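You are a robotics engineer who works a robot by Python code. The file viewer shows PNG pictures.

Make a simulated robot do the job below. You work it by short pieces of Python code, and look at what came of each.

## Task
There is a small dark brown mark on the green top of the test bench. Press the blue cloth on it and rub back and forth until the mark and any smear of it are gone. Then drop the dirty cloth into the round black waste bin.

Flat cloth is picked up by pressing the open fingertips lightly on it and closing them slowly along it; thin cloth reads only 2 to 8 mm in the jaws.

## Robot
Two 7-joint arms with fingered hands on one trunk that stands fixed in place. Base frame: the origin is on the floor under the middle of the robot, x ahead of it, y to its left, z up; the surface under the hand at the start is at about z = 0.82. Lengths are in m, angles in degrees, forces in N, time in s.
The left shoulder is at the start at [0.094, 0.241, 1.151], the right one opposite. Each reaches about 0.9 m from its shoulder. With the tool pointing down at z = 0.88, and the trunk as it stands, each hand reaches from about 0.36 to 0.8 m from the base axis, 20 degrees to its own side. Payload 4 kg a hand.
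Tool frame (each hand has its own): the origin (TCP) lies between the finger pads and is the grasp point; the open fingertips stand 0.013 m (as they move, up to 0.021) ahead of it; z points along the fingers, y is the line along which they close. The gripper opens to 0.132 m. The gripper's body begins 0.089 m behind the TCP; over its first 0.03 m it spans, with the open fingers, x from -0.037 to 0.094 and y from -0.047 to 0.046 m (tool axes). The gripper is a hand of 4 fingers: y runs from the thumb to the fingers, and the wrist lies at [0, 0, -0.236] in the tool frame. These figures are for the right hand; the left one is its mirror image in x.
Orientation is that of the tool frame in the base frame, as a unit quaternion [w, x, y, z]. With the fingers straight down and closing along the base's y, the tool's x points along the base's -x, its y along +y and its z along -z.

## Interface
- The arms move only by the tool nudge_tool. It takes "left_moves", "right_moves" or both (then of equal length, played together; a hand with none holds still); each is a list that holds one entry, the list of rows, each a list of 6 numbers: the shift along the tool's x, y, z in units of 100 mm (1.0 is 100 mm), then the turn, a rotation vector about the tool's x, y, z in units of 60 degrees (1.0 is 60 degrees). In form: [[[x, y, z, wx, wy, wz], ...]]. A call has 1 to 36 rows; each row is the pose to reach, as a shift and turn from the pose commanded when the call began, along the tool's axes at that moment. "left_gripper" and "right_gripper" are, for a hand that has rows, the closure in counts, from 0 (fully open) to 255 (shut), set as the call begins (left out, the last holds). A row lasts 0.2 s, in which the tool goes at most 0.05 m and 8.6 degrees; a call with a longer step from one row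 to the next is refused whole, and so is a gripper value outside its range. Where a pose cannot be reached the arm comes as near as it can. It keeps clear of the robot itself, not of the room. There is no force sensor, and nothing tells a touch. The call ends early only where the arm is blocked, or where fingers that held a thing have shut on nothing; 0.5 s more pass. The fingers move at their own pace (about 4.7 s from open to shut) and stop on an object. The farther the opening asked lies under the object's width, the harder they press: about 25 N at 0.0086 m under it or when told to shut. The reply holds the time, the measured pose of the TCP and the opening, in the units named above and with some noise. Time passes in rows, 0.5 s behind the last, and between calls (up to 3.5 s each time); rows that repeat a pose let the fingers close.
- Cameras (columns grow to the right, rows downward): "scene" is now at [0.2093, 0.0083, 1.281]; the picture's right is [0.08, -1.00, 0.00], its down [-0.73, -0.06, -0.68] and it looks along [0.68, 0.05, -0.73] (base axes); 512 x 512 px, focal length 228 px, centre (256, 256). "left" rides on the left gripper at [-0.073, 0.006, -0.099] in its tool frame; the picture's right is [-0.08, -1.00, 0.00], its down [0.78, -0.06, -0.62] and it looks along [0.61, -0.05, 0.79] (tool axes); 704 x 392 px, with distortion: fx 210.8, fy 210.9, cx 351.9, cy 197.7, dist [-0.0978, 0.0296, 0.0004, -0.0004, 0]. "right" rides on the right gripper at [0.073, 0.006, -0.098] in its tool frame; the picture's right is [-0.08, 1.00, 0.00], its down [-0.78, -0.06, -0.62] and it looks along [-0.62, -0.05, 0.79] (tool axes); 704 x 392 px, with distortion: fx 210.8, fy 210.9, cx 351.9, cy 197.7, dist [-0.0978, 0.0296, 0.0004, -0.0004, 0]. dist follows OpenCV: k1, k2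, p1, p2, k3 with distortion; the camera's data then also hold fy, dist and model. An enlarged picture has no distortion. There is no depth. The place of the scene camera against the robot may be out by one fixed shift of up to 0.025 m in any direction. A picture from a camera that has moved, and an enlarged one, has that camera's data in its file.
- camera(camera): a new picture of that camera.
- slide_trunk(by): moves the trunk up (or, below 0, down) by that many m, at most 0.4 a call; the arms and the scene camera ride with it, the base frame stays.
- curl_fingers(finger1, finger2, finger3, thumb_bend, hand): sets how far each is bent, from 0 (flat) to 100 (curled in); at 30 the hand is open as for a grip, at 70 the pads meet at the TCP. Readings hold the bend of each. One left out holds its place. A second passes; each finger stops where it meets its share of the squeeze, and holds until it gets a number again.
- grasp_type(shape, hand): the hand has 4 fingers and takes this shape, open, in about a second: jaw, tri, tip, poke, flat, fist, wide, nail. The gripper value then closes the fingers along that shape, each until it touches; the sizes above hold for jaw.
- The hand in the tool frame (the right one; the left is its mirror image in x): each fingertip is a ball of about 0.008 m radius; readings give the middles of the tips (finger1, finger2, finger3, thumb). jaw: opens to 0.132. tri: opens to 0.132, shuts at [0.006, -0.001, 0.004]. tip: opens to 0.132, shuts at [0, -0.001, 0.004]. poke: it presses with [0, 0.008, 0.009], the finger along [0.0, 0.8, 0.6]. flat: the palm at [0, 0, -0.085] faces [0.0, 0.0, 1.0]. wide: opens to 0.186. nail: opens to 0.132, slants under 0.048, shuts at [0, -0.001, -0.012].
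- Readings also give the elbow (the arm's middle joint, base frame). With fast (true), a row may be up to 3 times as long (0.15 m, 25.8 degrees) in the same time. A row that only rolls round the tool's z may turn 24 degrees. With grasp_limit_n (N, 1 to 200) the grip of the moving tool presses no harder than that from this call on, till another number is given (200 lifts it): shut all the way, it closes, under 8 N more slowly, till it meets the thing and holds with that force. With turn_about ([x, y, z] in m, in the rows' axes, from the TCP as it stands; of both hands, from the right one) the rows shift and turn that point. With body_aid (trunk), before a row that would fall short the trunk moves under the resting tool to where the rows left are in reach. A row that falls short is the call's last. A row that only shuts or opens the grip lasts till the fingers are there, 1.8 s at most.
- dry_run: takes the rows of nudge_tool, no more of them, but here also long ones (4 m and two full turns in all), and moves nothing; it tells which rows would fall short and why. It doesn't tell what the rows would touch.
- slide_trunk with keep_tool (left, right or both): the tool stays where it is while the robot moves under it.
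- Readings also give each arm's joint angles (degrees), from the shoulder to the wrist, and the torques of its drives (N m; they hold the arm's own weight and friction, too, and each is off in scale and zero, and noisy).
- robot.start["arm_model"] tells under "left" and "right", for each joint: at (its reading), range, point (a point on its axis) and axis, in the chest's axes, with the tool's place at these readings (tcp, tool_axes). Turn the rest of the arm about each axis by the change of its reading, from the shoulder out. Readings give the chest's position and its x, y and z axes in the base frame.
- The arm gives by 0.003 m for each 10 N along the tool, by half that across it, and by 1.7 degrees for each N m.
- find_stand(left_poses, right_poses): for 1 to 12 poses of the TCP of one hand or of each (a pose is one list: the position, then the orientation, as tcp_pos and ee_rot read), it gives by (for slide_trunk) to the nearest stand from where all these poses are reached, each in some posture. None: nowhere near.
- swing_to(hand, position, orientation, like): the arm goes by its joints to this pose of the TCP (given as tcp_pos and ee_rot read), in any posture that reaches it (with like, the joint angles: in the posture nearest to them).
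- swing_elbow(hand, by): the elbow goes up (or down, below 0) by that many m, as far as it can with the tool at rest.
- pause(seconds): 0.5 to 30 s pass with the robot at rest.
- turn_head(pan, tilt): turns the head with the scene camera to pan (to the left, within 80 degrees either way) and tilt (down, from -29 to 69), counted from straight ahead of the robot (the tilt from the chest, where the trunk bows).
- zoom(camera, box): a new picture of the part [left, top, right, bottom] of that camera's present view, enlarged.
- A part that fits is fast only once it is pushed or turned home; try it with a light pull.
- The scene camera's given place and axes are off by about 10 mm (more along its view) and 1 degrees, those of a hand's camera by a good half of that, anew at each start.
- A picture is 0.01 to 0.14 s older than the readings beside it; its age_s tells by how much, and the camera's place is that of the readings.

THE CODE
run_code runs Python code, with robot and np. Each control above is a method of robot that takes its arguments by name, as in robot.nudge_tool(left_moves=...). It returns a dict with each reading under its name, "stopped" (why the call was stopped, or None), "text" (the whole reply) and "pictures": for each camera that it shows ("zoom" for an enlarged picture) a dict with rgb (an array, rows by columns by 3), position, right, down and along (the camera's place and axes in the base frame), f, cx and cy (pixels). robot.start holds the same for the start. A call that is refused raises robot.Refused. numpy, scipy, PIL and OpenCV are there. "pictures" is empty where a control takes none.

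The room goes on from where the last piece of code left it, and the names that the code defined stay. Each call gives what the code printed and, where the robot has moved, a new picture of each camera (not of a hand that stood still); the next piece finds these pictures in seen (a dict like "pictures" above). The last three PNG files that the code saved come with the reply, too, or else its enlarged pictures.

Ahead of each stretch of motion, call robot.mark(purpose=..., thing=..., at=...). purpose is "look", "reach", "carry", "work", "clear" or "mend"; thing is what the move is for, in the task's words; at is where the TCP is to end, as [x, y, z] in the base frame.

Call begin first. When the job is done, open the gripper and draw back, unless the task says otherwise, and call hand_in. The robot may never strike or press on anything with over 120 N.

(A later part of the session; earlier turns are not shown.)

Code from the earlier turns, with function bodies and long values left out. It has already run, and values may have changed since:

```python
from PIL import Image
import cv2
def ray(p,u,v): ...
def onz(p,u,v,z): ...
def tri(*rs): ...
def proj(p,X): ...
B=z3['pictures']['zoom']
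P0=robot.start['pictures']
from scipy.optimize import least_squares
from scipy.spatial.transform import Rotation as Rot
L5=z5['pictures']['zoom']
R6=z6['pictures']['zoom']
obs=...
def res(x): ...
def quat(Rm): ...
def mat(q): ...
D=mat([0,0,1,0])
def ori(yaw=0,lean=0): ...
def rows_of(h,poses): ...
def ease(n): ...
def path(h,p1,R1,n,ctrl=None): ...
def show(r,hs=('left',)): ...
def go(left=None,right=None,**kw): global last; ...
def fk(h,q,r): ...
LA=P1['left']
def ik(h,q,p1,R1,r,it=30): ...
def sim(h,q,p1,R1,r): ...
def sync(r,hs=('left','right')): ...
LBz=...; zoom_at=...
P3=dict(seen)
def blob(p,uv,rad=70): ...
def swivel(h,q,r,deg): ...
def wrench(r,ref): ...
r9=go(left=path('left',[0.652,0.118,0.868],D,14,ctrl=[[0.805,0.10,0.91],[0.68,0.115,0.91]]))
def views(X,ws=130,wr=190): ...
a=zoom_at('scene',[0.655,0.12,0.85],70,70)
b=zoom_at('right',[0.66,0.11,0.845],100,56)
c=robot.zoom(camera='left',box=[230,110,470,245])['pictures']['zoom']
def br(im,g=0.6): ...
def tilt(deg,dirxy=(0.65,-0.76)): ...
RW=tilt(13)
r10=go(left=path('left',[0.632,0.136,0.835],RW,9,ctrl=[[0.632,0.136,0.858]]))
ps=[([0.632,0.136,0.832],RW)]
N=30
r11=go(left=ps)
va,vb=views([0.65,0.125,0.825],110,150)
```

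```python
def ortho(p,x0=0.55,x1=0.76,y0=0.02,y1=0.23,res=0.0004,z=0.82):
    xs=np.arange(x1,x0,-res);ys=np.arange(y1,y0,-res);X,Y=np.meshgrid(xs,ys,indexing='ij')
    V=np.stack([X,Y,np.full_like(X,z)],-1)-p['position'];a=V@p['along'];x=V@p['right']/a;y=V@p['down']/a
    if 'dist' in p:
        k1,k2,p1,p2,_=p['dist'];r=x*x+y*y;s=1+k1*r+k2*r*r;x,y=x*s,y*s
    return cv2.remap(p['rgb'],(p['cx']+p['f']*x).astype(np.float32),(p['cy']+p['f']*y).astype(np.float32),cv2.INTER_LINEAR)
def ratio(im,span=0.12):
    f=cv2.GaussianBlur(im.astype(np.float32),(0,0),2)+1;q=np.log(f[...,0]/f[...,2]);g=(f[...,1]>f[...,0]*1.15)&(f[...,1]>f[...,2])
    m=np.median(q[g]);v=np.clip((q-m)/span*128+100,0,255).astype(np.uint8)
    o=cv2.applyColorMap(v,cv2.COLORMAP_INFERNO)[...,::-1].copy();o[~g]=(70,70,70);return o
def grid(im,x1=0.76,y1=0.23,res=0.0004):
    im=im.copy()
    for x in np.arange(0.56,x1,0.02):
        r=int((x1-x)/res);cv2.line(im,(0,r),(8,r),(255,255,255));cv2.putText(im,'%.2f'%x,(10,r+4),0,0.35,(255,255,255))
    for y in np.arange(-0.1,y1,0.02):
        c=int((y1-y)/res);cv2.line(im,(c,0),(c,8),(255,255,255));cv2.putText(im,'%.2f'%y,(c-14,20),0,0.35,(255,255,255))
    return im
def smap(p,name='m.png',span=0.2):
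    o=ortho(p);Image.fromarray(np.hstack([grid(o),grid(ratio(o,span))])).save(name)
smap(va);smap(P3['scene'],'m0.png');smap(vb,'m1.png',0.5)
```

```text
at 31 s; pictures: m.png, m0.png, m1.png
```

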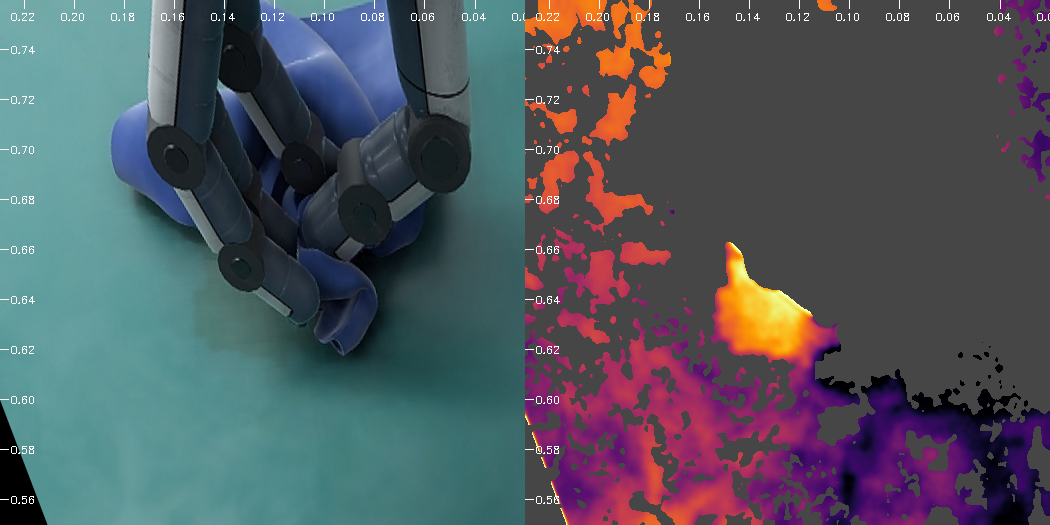

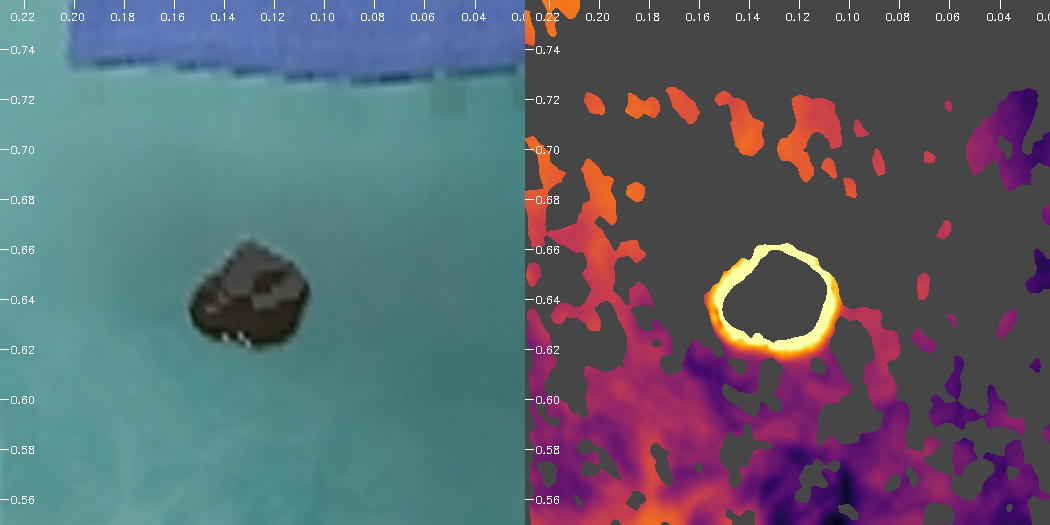

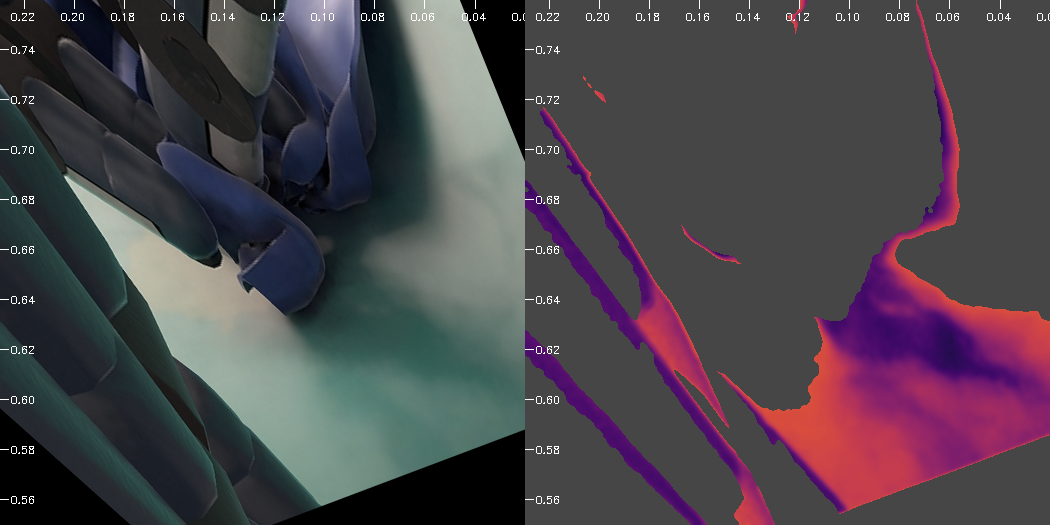

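```python
def rub(xs,z,yc=0.134,A=0.042,N=32,per=8):
    return [([np.interp(i,np.linspace(0,N,len(xs)),xs),yc-A*np.cos(2*np.pi*i/per),z],RW) for i in range(1,N+1)]
r12=go(left=rub([0.648,0.622,0.612,0.622,0.640],0.830));show(r12);print(wrench(r12,r10))
def ratio(im,span=0.12):
    f=cv2.GaussianBlur(im.astype(np.float32),(0,0),2)+1;q=np.log(f[...,0]/f[...,2])*0.3+np.log(f[...,1]/f[...,2]);g=(f[...,1]>f[...,0]*1.12)&(f[...,1]>f[...,2]*0.9)
    m=np.median(q[g]);v=np.clip((q-m)/span*128+100,0,255).astype(np.uint8)
    o=cv2.applyColorMap(v,cv2.COLORMAP_INFERNO)[...,::-1].copy();o[~g]=(70,70,70);return o
va,vb=views([0.65,0.125,0.825],110,150);smap(va,span=0.15)
```

```text
t 37.9 stopped None
  left tcp_pos [0.642, 0.0958, 0.8351]
  left ee_rot [-0.068, -0.004, 0.994, 0.089]
  left width 0.0066
  left bend [76.0, 65.0, 69.0, 75.0]
  left fingertips [[-0.0227, -0.0068, 0.0017], [0.0002, 0.0158, 0.005], [0.0236, 0.0128, 0.0011], [0.0002, 0.0011, -0.0043]]
  left joint angles [144.8, 9.3, 50.4, 80.9, -53.7, -77.5, 143.7]
  left joint torques [12.7, -1.58, 4.97, -1.21, 0.99, 1.73, -0.07]
  left elbow [0.4787, 0.274, 1.185]
[-0.4293  5.7198  9.4191]
at 38 s; pictures: scene, left, a.png, b.png, m.png
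```

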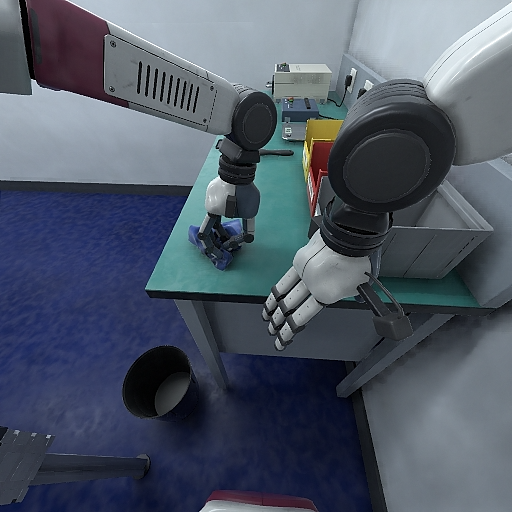

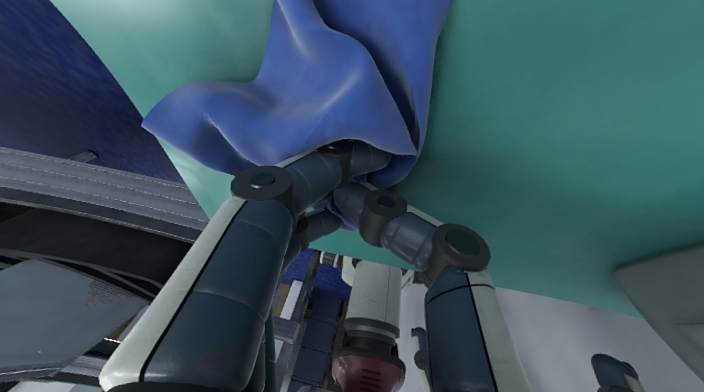

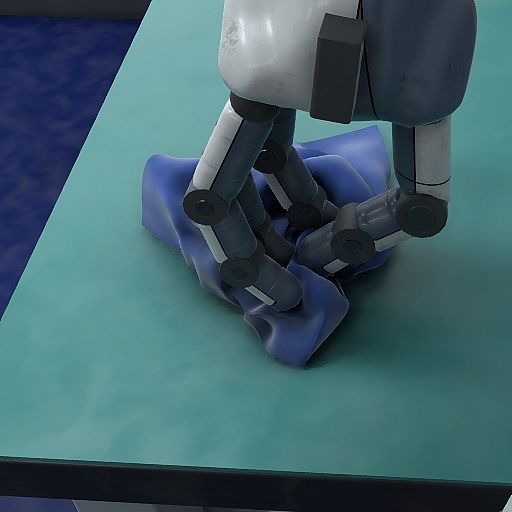

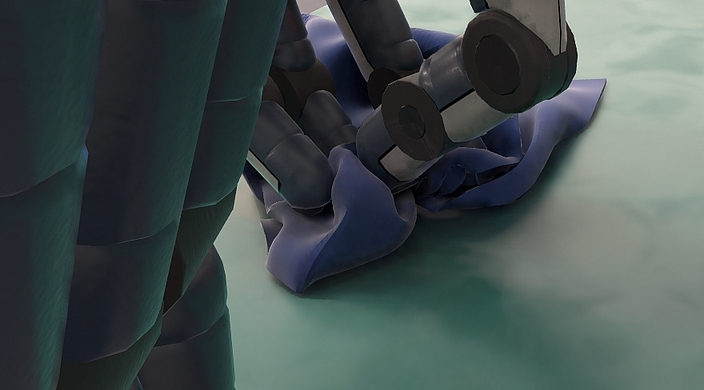

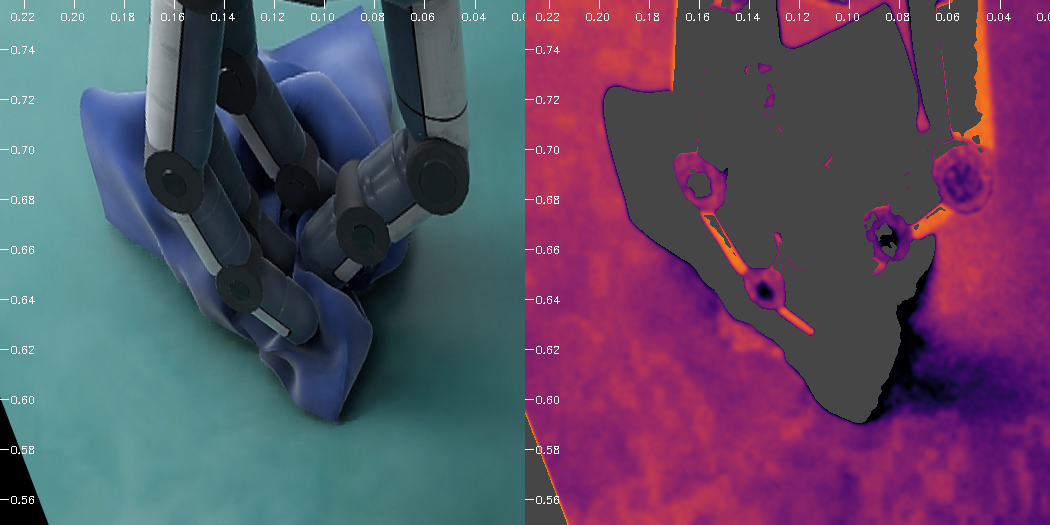

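```python
r13=go(left=rub([0.640,0.614,0.610,0.632,0.656],0.830));show(r13);print(wrench(r13,r10))
va,vb=views([0.65,0.125,0.825],110,150);smap(va,span=0.15)
```

```text
t 44.8 stopped None
  left tcp_pos [0.6566, 0.0957, 0.835]
  left ee_rot [-0.067, -0.004, 0.994, 0.089]
  left width 0.0063
  left bend [76.0, 65.0, 68.0, 75.0]
  left fingertips [[-0.0225, -0.0063, 0.0002], [0.0002, 0.0158, 0.005], [0.0232, 0.0127, 0.0028], [0.0002, 0.0011, -0.0043]]
  left joint angles [143.2, 8.3, 50.5, 76.5, -53.8, -79.0, 141.4]
  left joint torques [12.11, -1.87, 4.63, -1.35, 0.86, 2.36, -0.09]
  left elbow [0.4823, 0.2682, 1.1766]
[-2.4541  6.3382 11.4725]
at 45 s; pictures: scene, left, a.png, b.png, m.png
```

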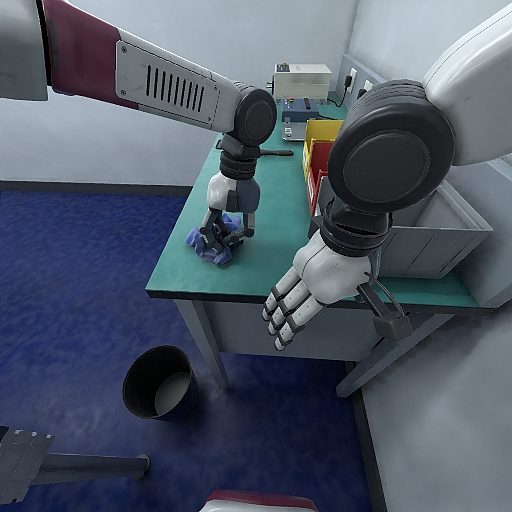

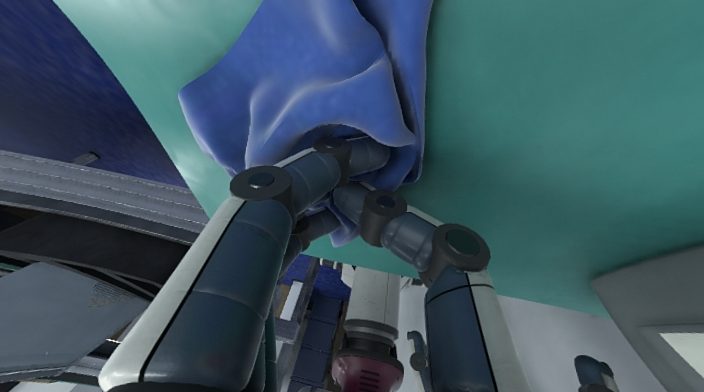

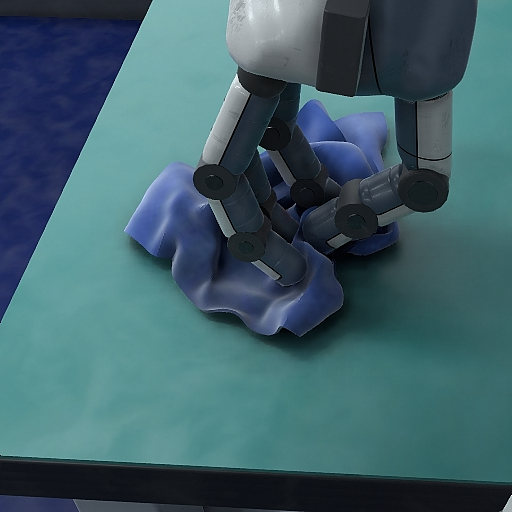

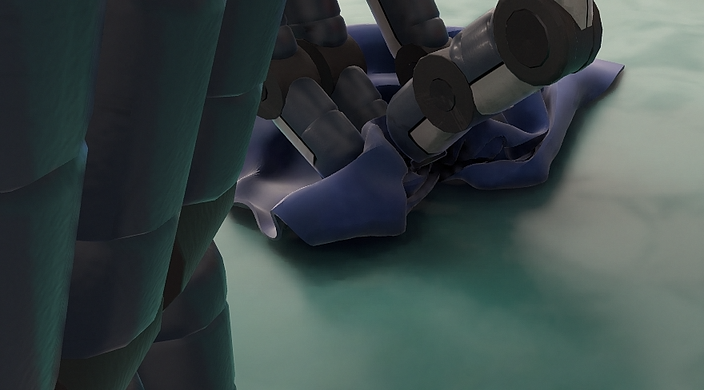

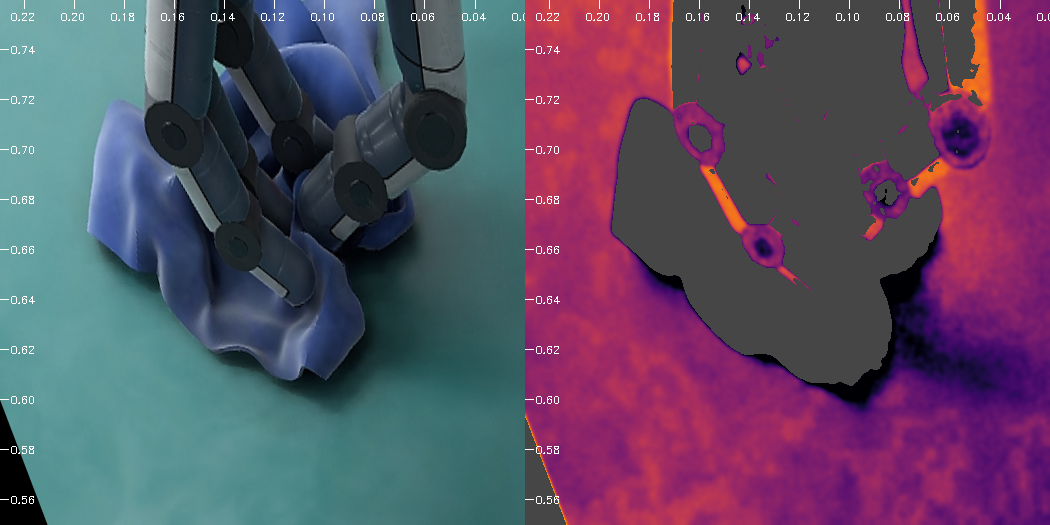

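```python
ps=path('left',[0.675,0.125,1.00],tilt(5),11,ctrl=[[0.66,0.094,0.92]])
print(sim('left',r13['left_joint angles'],ps[-1][0],ps[-1][1],r13).round(0))
robot.mark(purpose='carry',thing='dirty cloth',at=[0.675,0.125,1.00])
r14=go(left=ps);show(r14)
va,vb=views([0.65,0.125,0.835],120,170);smap(va,span=0.15)
```

```text
[156.  15.  57.  71. -49. -90. 133.]
t 47.5 stopped None
  left tcp_pos [0.675, 0.1246, 1.0002]
  left ee_rot [-0.03, 0.0, 0.999, 0.035]
  left width 0.0063
  left bend [76.0, 67.0, 63.0, 72.0]
  left fingertips [[-0.0232, -0.0055, 0.002], [0.0001, 0.0137, 0.0046], [0.0228, 0.0204, 0.0042], [0.0005, -0.0043, -0.0012]]
  left joint angles [155.6, 15.2, 56.4, 71.1, -48.8, -90.4, 132.8]
  left joint torques [18.44, 0.93, 4.2, -3.38, 0.12, -0.3, 0.1]
  left elbow [0.4405, 0.3045, 1.2418]
at 48 s; pictures: scene, left, a.png, b.png, m.png
```

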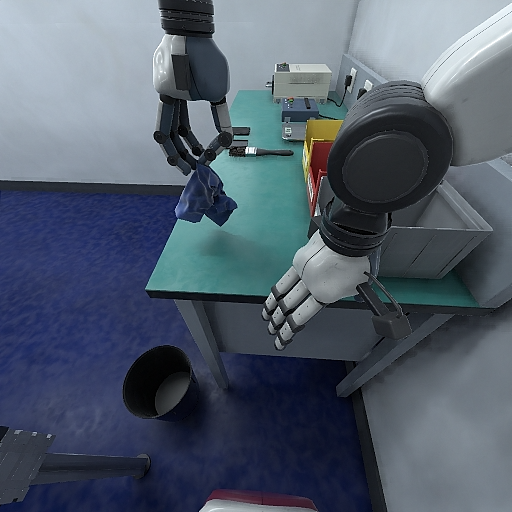

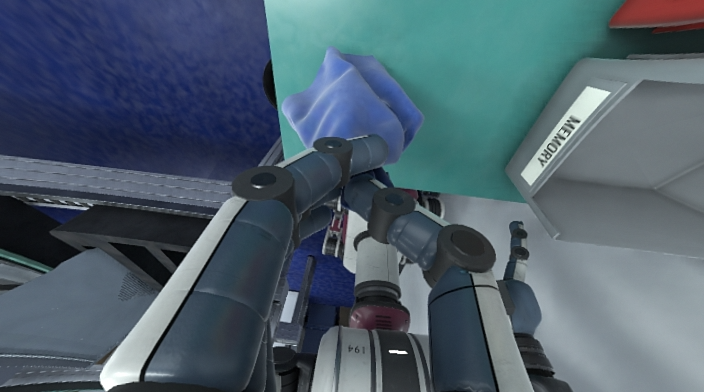

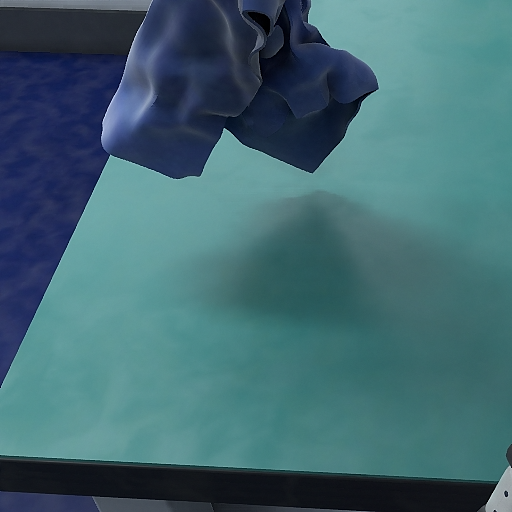

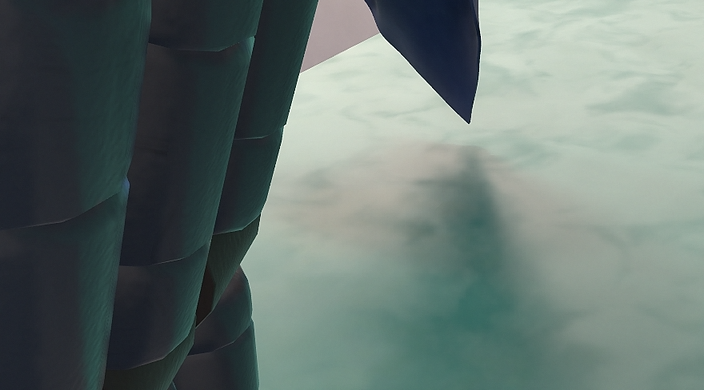

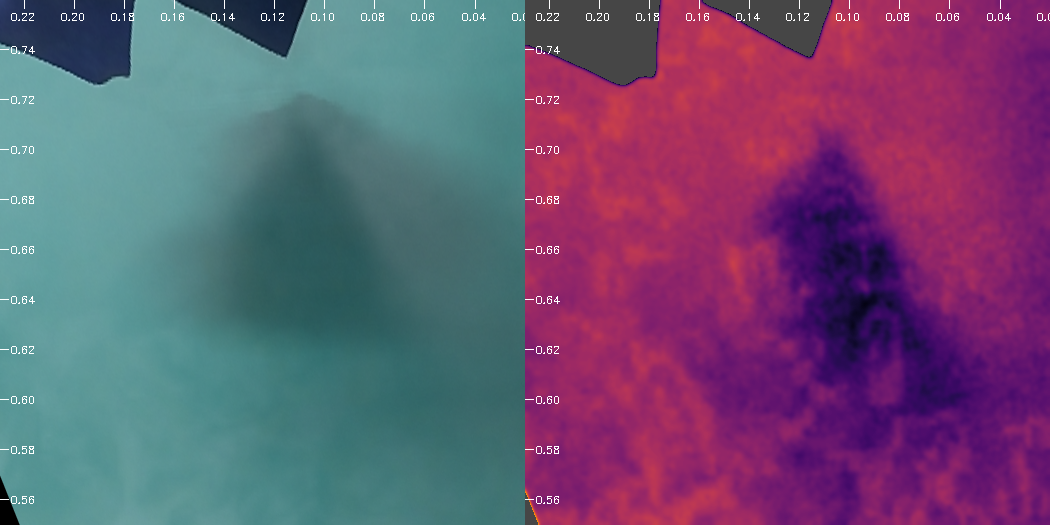

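```python
def avgzoom(cam,X,w,h,n=8):
    P=robot.camera(camera=cam)['pictures'][cam];ims=[]
    for i in range(n):
        p=zoom_at(cam,X,w,h,P);ims.append(p['rgb'].astype(np.float32))
    p=dict(p);p['rgb']=np.mean(ims,0);print('noise',np.std(ims,0).mean());return p
def chroma(p,name,gain=14):
    o=ortho(p);f=cv2.GaussianBlur(o,(0,0),1.5)
    g=(f[...,1]>f[...,0]*1.08)&(f[...,1]>f[...,2]*0.92);g=cv2.erode(g.astype(np.uint8),np.ones((9,9),np.uint8))>0
    A=np.stack([f[...,0],f[...,1],np.ones_like(f[...,0])],-1);c=np.linalg.lstsq(A[g],f[...,2][g],rcond=None)[0]
    e=A@c-f[...,2];v=np.clip(100+e*gain,0,255).astype(np.uint8);m=cv2.applyColorMap(v,cv2.COLORMAP_INFERNO)[...,::-1].copy();m[~g]=70
    Image.fromarray(np.hstack([grid(o.astype(np.uint8)),grid(m)])).save(name);return e
pa=avgzoom('scene',[0.65,0.125,0.82],90,90);e1=chroma(pa,'m.png',25)
Image.fromarray(zoom_at('scene',[0.675,0.125,0.95],130,130)['rgb']).save('a.png')
```

```text
noise 0.8367588
at 52 s; pictures: m.png, a.png
```

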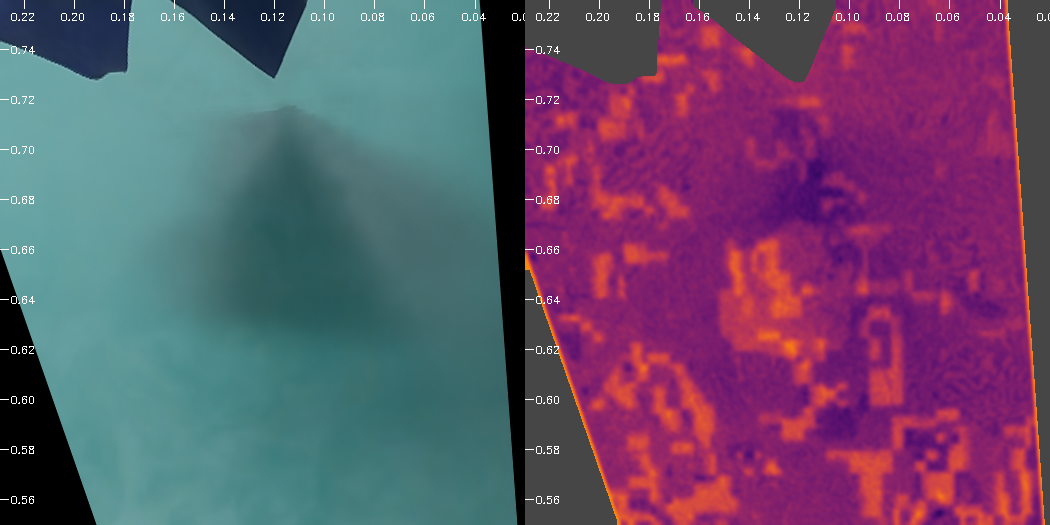

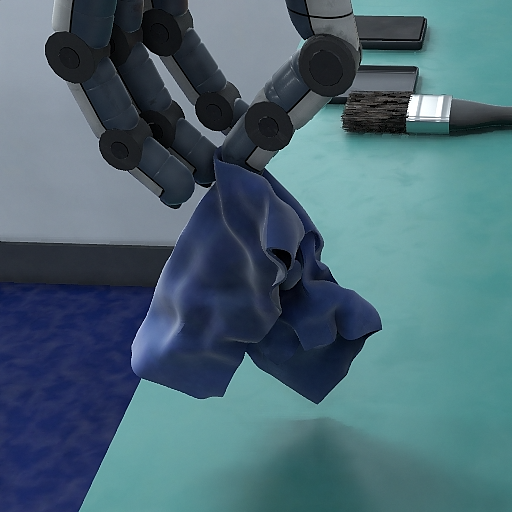

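```python
robot.mark(purpose='work',thing='last trace of the mark, rubbed with the blue cloth',at=[0.636,0.136,0.833])
r15=go(left=path('left',[0.636,0.136,0.834],RW,13,ctrl=[[0.66,0.13,0.90],[0.636,0.136,0.865]]));show(r15);print(wrench(r15,r10))
va,vb=views([0.65,0.125,0.83],120,170)
```

```text
t 54.9 stopped None
  left tcp_pos [0.6362, 0.1351, 0.8367]
  left ee_rot [-0.071, 0.0, 0.994, 0.085]
  left width 0.0068
  left bend [77.0, 67.0, 65.0, 72.0]
  left fingertips [[-0.023, -0.009, 0.0004], [0.0003, 0.0129, 0.0049], [0.0233, 0.0174, 0.0034], [-0.0005, -0.0036, -0.0014]]
  left joint angles [146.7, 15.1, 48.4, 85.8, -54.8, -76.2, 141.5]
  left joint torques [15.12, 0.11, 3.14, -2.29, 0.19, -0.17, 0.08]
  left elbow [0.471, 0.3081, 1.1917]
[ 0.0596 -0.5644  4.3949]
at 55 s; pictures: scene, left, a.png, b.png
```

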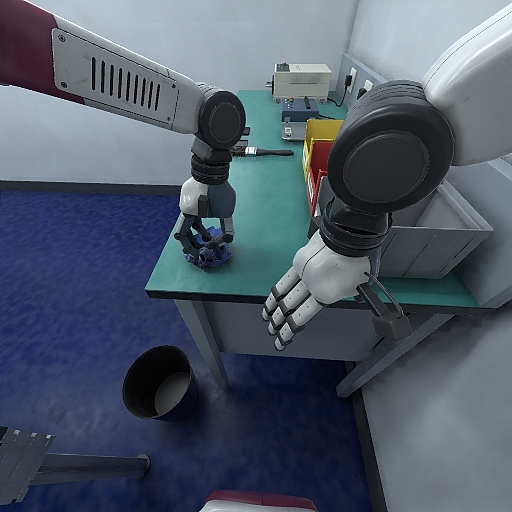

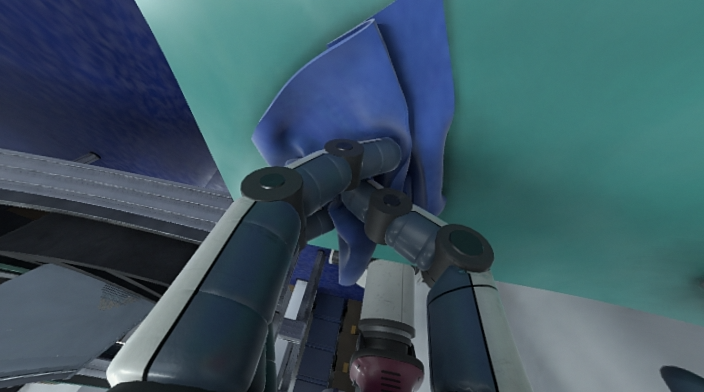

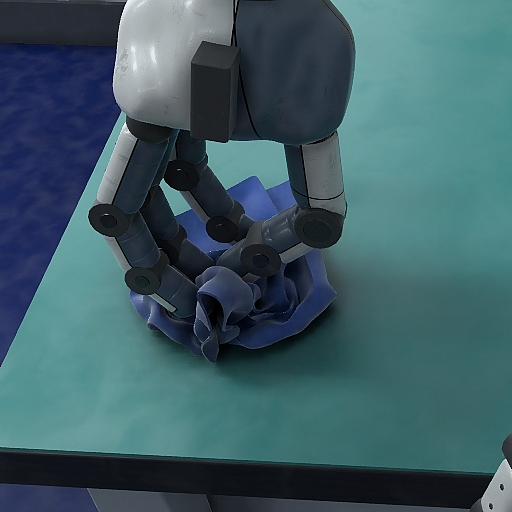

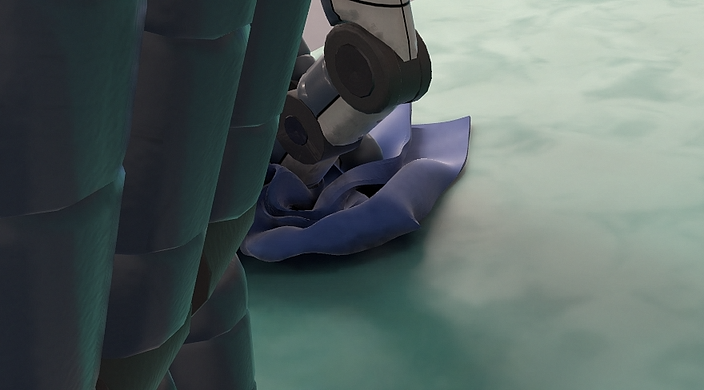

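```python
ps=[([0.636,0.136,0.831],RW)]
for i in range(1,35):
    ps.append(([np.interp(i,[0,10,34],[0.636,0.618,0.654]),0.134+0.042*np.sin(2*np.pi*i/8),0.830],RW))
r16=go(left=ps);show(r16);print(wrench(r16,r10))
if r16['stopped'] is None and r16['left_width']>0.004:
    r17=go(left=rub([0.654,0.642,0.628,0.622,0.642],0.830,A=-0.042,N=32));show(r17);print(wrench(r17,r10))
va,vb=views([0.65,0.125,0.83],120,170)
pa=avgzoom('scene',[0.65,0.125,0.82],90,90);e2=chroma(pa,'m.png',25)
```

```text
t 62.7 stopped None
  left tcp_pos [0.6543, 0.1742, 0.8337]
  left ee_rot [-0.073, -0.001, 0.994, 0.084]
  left width 0.0063
  left bend [80.0, 66.0, 69.0, 74.0]
  left fingertips [[-0.0231, -0.014, -0.0021], [0.0, 0.0148, 0.0047], [0.0237, 0.0125, 0.001], [0.0001, 0.001, -0.0045]]
  left joint angles [145.4, 18.9, 47.5, 83.6, -57.0, -77.4, 136.8]
  left joint torques [15.99, 1.63, 1.3, -2.4, -0.7, -0.92, 0.05]
  left elbow [0.4703, 0.3306, 1.1827]
[ 0.8013 -5.458   2.6563]
t 69.4 stopped None
  left tcp_pos [0.6418, 0.1735, 0.8332]
  left ee_rot [-0.072, 0.0, 0.994, 0.084]
  left width 0.0063
  left bend [80.0, 66.0, 69.0, 74.0]
  left fingertips [[-0.0228, -0.0145, -0.0037], [0.0, 0.0148, 0.0047], [0.0237, 0.0125, 0.001], [0.0001, 0.001, -0.0045]]
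  left joint angles [146.4, 19.8, 47.5, 86.8, -57.4, -76.5, 138.7]
  left joint torques [16.2, 0.96, 1.81, -2.42, -0.66, -0.68, 0.14]
  left elbow [0.4642, 0.3392, 1.189]
[ 0.2845 -4.0649  2.6076]
noise 0.7044978
at 69 s; pictures: scene, left, a.png, b.png, m.png
```

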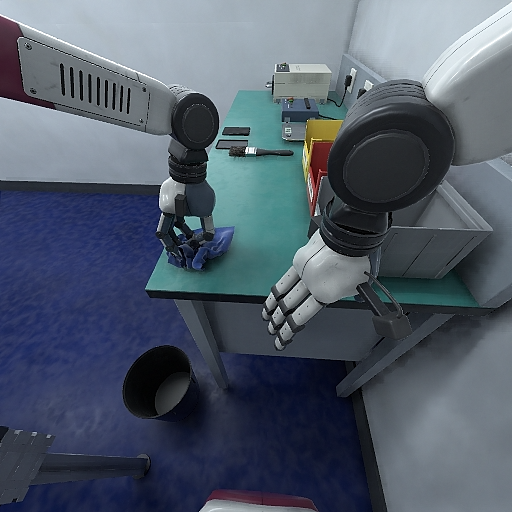

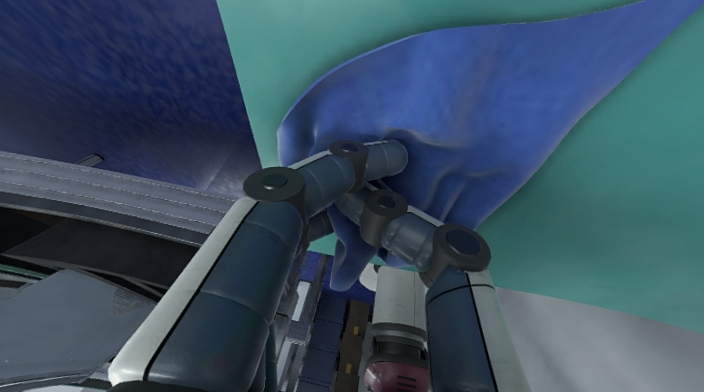

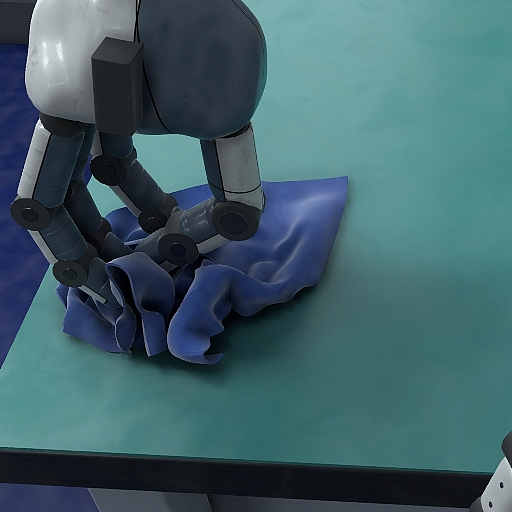

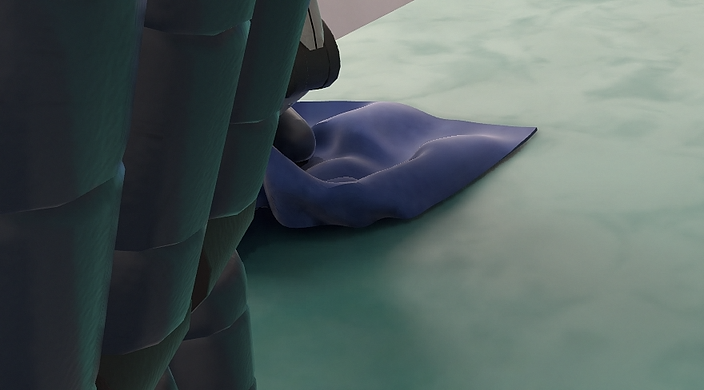

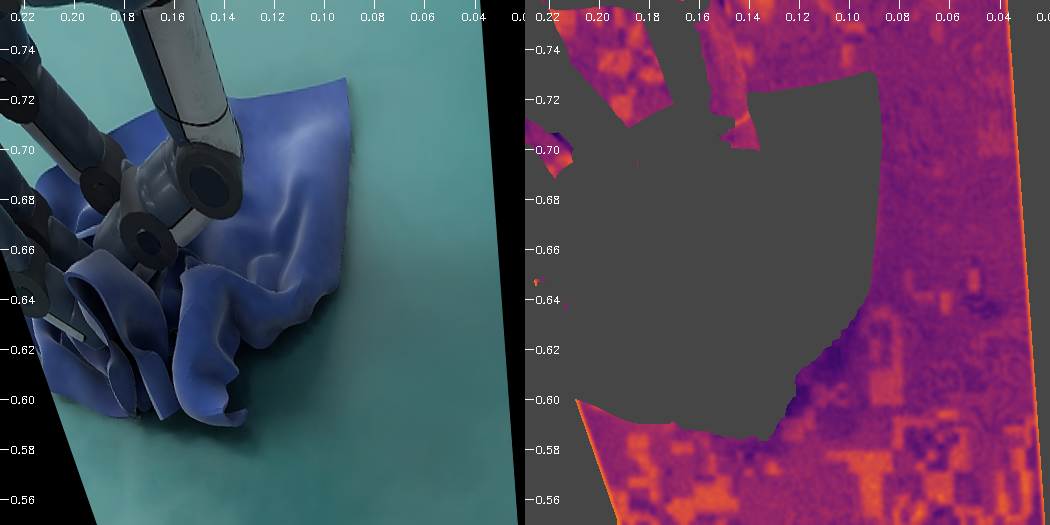

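```python
ps=path('left',[0.655,0.215,1.015],tilt(4),11,ctrl=[[0.645,0.18,0.95]])
q=sim('left',r17['left_joint angles'],ps[-1][0],ps[-1][1],r17);print(q.round(0))
robot.mark(purpose='carry',thing='dirty cloth',at=[0.655,0.215,1.015])
r18=go(left=ps);show(r18)
va,vb=views([0.65,0.15,0.86],160,170)
pa=avgzoom('scene',[0.65,0.125,0.82],90,90);e3=chroma(pa,'m.png',25)
```

```text
[161.  28.  53.  81. -51. -90. 129.]
t 72.1 stopped None
  left tcp_pos [0.6536, 0.2147, 1.0155]
  left ee_rot [-0.025, 0.001, 0.999, 0.027]
  left width 0.0072
  left bend [76.0, 67.0, 63.0, 72.0]
  left fingertips [[-0.0231, -0.0063, 0.0026], [0.0001, 0.014, 0.0047], [0.0229, 0.02, 0.0044], [0.0, -0.0038, -0.0006]]
  left joint angles [161.0, 28.3, 53.7, 80.8, -51.4, -90.7, 128.7]
  left joint torques [17.05, -2.14, 4.76, -3.47, 0.03, -0.36, 0.1]
  left elbow [0.4034, 0.3794, 1.2495]
noise 1.4446101
at 74 s; pictures: scene, left, a.png, b.png, m.png
```

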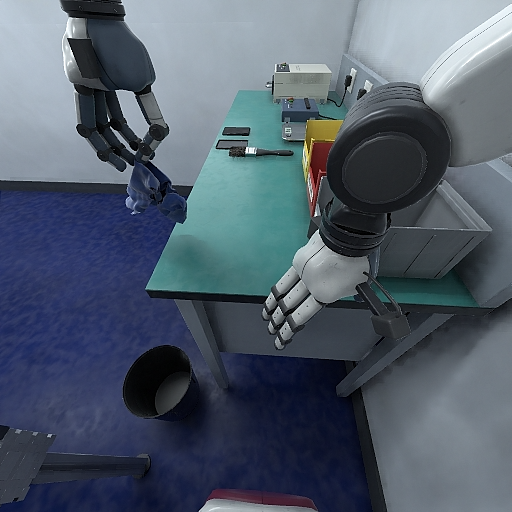

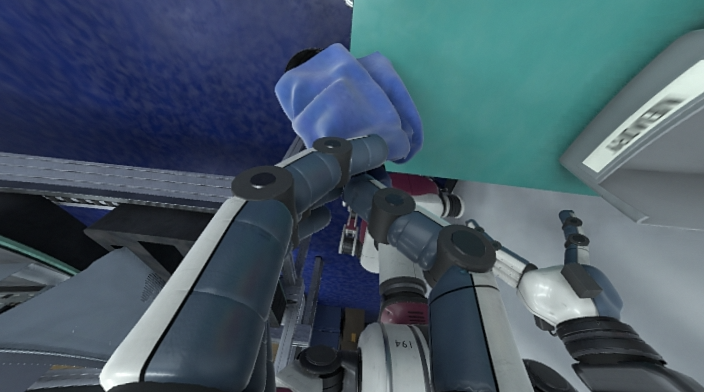

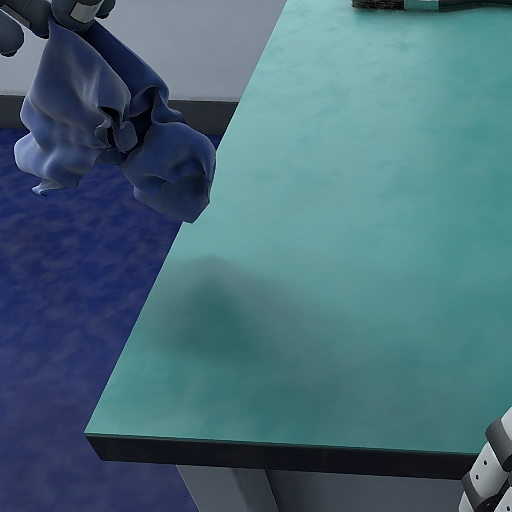

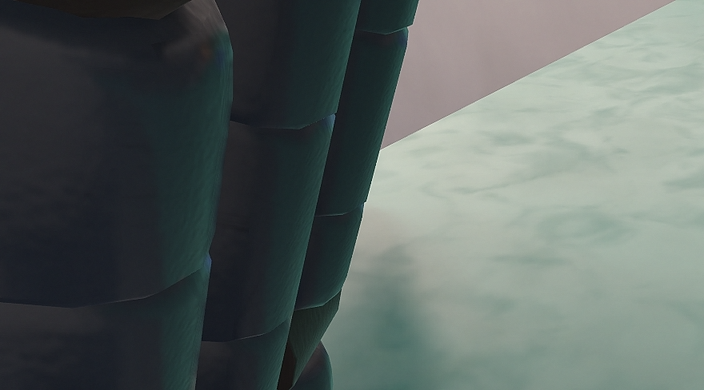

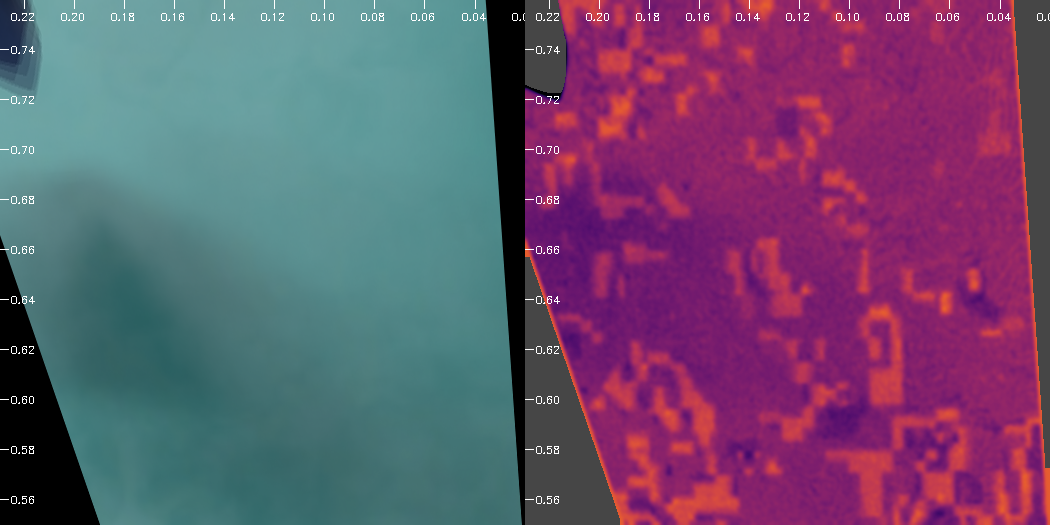

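```python
pl_=avgzoom('left',[0.645,0.11,0.82],200,112);chroma(pl_,'m1.png',25)
B2=robot.zoom(camera='scene',box=[105,328,215,438])['pictures']['zoom'];Image.fromarray(br(B2['rgb'])).save('a.png')
C2=robot.zoom(camera='scene',box=[0,400,112,512])['pictures']['zoom'];Image.fromarray(br(C2['rgb'])).save('b.png')
print('conveyor corner',tri(ray(P0['left'],346,122),ray(LA,277,200)))
```

```text
noise 3.4229748
conveyor corner (array([0.3399, 0.4016, 0.6187]), [0.0001, 0.0001])
at 78 s; pictures: m1.png, a.png, b.png
```

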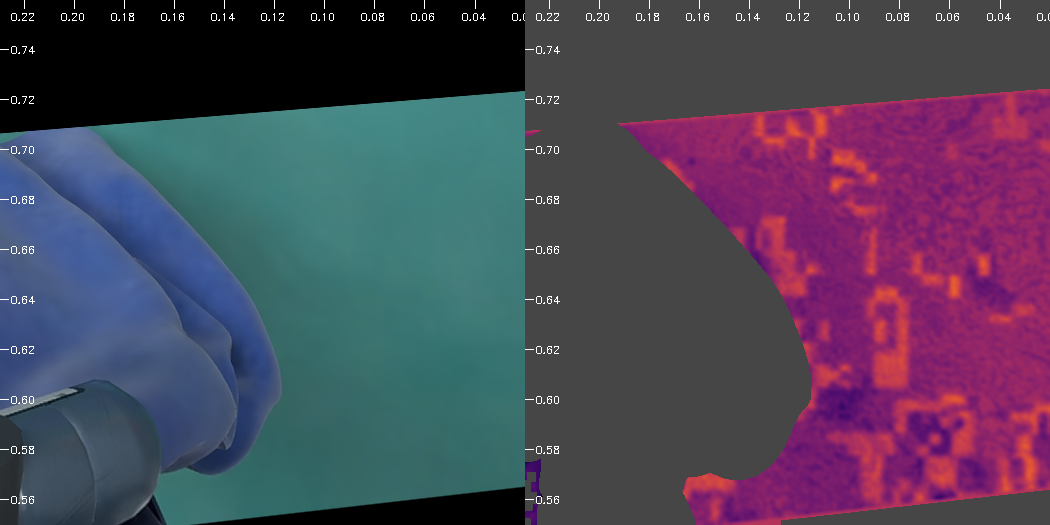

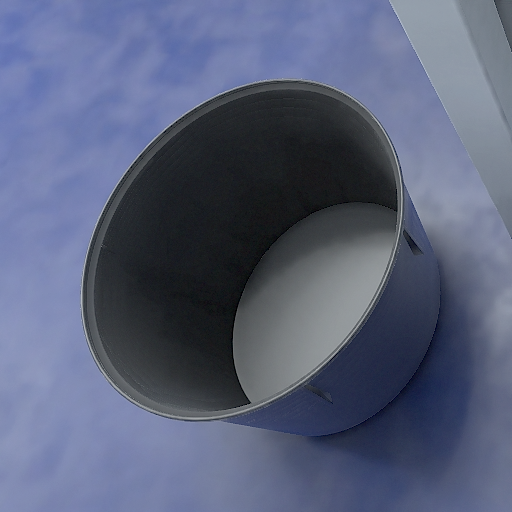

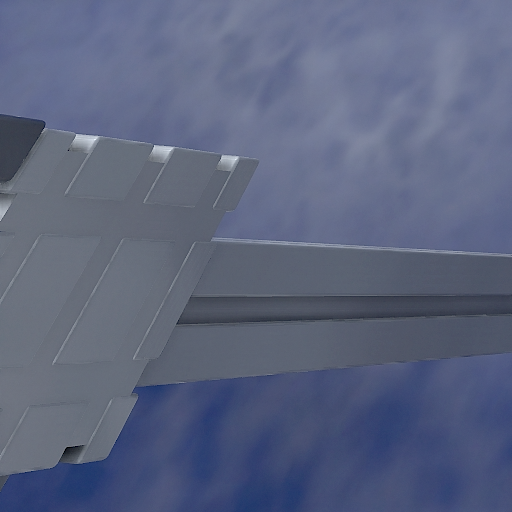

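```python
def circ(p,pts,z):
    Q=np.array([onz(p,*uv,z)[:2] for uv in pts])
    f=least_squares(lambda x:np.hypot(*(Q-x[:2]).T)-x[2],[0.53,0.38,0.11]);return f.x
rimB2=[(288,80),(81,300),(402,200),(190,420),(345,345),(140,153),(375,118),(110,380)]
for z in (0.24,0.28,0.32):
    print(z,'scene2',circ(B2,rimB2,z),'scene1',circ(B,obs[0][1],z),'left',circ(L5,obs[1][1],z),'right',circ(R6,obs[2][1],z),'LB',circ(LBz,[(185,41),(118,110),(200,199),(135,63),(140,168)],z))
print('floor',circ(L5,[(337,38),(252,150),(423,150),(337,260)],0.005),circ(B2,[(355,202),(232,340),(270,248),(248,400),(395,211)],0.005))
print('conv',tri(ray(C2,258,160),ray(B,129,330),ray(P0['left'],346,122)),onz(C2,45,125,0.75))
T=[0.53,0.385,0.48]
ps=path('left',T,D,24,ctrl=[[0.63,0.40,1.02],[0.56,0.40,0.92],[0.53,0.385,0.70]])
q=np.array(r18['left_joint angles'])
for p,Rm in ps:
    q=ik('left',q,p,Rm,r18);f_=fk('left',q,r18);print(p.round(3),q.round(0),f_[2][3].round(3))
print(robot.dry_run(left_moves=rows_of('left',ps))['text'])
```

```text
0.24 scene2 [0.5296 0.3907 0.1225] scene1 [0.533  0.3897 0.1206] left [0.5426 0.3819 0.1242] right [0.5232 0.4158 0.1248] LB [0.5301 0.3929 0.1248]
0.28 scene2 [0.5202 0.3742 0.1173] scene1 [0.5206 0.375  0.116 ] left [0.5415 0.3827 0.1188] right [0.5199 0.3968 0.1187] LB [0.5405 0.3828 0.1193]
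0.32 scene2 [0.5109 0.3577 0.112 ] scene1 [0.5082 0.3604 0.1113] left [0.5404 0.3835 0.1134] right [0.5166 0.3779 0.1127] LB [0.5508 0.3726 0.1137]
floor [0.5444 0.3805 0.0962] [0.5254 0.376  0.096 ]
conv (array([0.3324, 0.4026, 0.6014]), [0.0023, 0.0011, 0.0021]) [0.3286 0.374  0.75  ]
[0.654 0.219 1.015] [161.  29.  54.  81. -52. -91. 129.] [0.402 0.385 1.25 ]
[0.653 0.229 1.015] [162.  30.  53.  82. -52. -91. 128.] [0.398 0.392 1.249]
[0.65  0.245 1.015] [162.  32.  53.  83. -53. -91. 127.] [0.392 0.404 1.248]
[0.646 0.264 1.013] [163.  35.  52.  84. -54. -91. 126.] [0.384 0.417 1.245]
[0.641 0.285 1.009] [164.  38.  51.  86. -55. -91. 124.] [0.375 0.433 1.241]
[0.634 0.306 1.003] [165.  41.  50.  88. -57. -91. 123.] [0.364 0.449 1.235]
[0.626 0.326 0.992] [165.  44.  48.  90. -58. -90. 123.] [0.353 0.465 1.228]
[0.616 0.343 0.977] [166.  48.  47.  93. -60. -89. 122.] [0.342 0.481 1.219]
[0.606 0.358 0.958] [166.  51.  45.  97. -63. -88. 122.] [0.332 0.496 1.207]
[0.595 0.37  0.933] [166.  55.  44. 100. -65. -86. 123.] [0.322 0.51  1.194]
[0.585 0.378 0.903] [166.  58.  42. 104. -69. -83. 124.] [0.314 0.522 1.18 ]
[0.574 0.384 0.868] [164.  61.  40. 107. -72. -79. 125.] [0.308 0.532 1.164]
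[0.564 0.387 0.83 ] [161.  63.  38. 110. -76. -75. 126.] [0.305 0.539 1.149]
[0.556 0.389 0.788] [158.  64.  35. 112. -80. -70. 128.] [0.307 0.543 1.135]
[0.548 0.389 0.745] [153.  64.  34. 113. -84. -64. 130.] [0.314 0.543 1.122]
[0.542 0.388 0.7  ] [147.  63.  32. 112. -88. -58. 132.] [0.326 0.54  1.109]
[0.538 0.388 0.657] [140.  61.  32. 110. -92. -52. 134.] [0.342 0.533 1.094]
[0.534 0.387 0.616] [134.  58.  31. 107. -95. -46. 136.] [0.36  0.525 1.077]
[0.532 0.386 0.578] [127.  55.  32. 103. -97. -41. 138.] [0.375 0.515 1.058]
[0.531 0.385 0.545] [122.  53.  32.  99. -98. -37. 139.] [0.388 0.505 1.039]
[0.53  0.385 0.518] [117.  50.  33.  96. -98. -34. 140.] [0.397 0.495 1.021]
[0.53  0.385 0.497] [114.  49.  33.  93. -98. -31. 140.] [0.403 0.488 1.006]
[0.53  0.385 0.484] [112.  47.  34.  90. -98. -30. 140.] [0.406 0.483 0.997]
[0.53  0.385 0.48 ] [111.  47.  34.  90. -98. -30. 139.] [0.407 0.481 0.994]
every row is in reach
left fingertips at the last pose, as now bent (base frame): [[0.553, 0.379, 0.478], [0.53, 0.398, 0.475], [0.507, 0.405, 0.476], [0.53, 0.381, 0.481]]
at 78 s; pictures: scene
```

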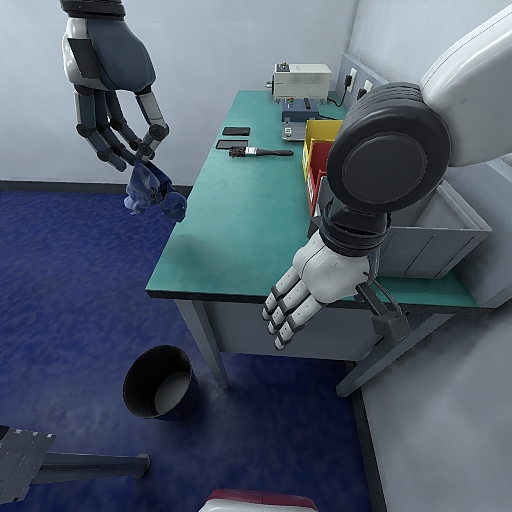

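```python
T=[0.515,0.388,0.455]
ps=path('left',T,D,26,ctrl=[[0.63,0.40,1.02],[0.56,0.40,0.92],[0.52,0.388,0.70]])
t=robot.dry_run(left_moves=rows_of('left',ps))['text'];print(t)
if t.startswith('every row'):
    robot.mark(purpose='carry',thing='dirty cloth to the round black waste bin',at=T)
    r19=go(left=ps);show(r19)
    a=zoom_at('scene',[0.53,0.385,0.36],170,170);Image.fromarray(br(a['rgb'])).save('a.png')
    c=robot.zoom(camera='left',box=[180,0,540,200])['pictures']['zoom'];Image.fromarray(br(c['rgb'])).save('l.png')
    pa=avgzoom('scene',[0.65,0.125,0.82],100,100);e4=chroma(pa,'m.png',25)
```

```text
every row is in reach
left fingertips at the last pose, as now bent (base frame): [[0.538, 0.382, 0.453], [0.515, 0.401, 0.45], [0.492, 0.408, 0.451], [0.515, 0.384, 0.456]]
t 83.4 stopped None
  left tcp_pos [0.5155, 0.3869, 0.4531]
  left ee_rot [-0.002, 0.001, 1.0, 0.001]
  left width 0.007
  left bend [76.0, 67.0, 64.0, 72.0]
  left fingertips [[-0.0231, -0.0063, 0.0026], [0.0001, 0.014, 0.0047], [0.0229, 0.02, 0.0044], [0.0, -0.0038, -0.0006]]
  left joint angles [102.2, 50.4, 43.3, 87.8, -104.3, -32.7, 139.6]
  left joint torques [13.4, 2.96, 3.11, 0.46, 0.0, -0.21, 0.12]
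  left elbow [0.3913, 0.4911, 0.962]
noise 0.7086943
at 85 s; pictures: scene, left, a.png, l.png, m.png
```

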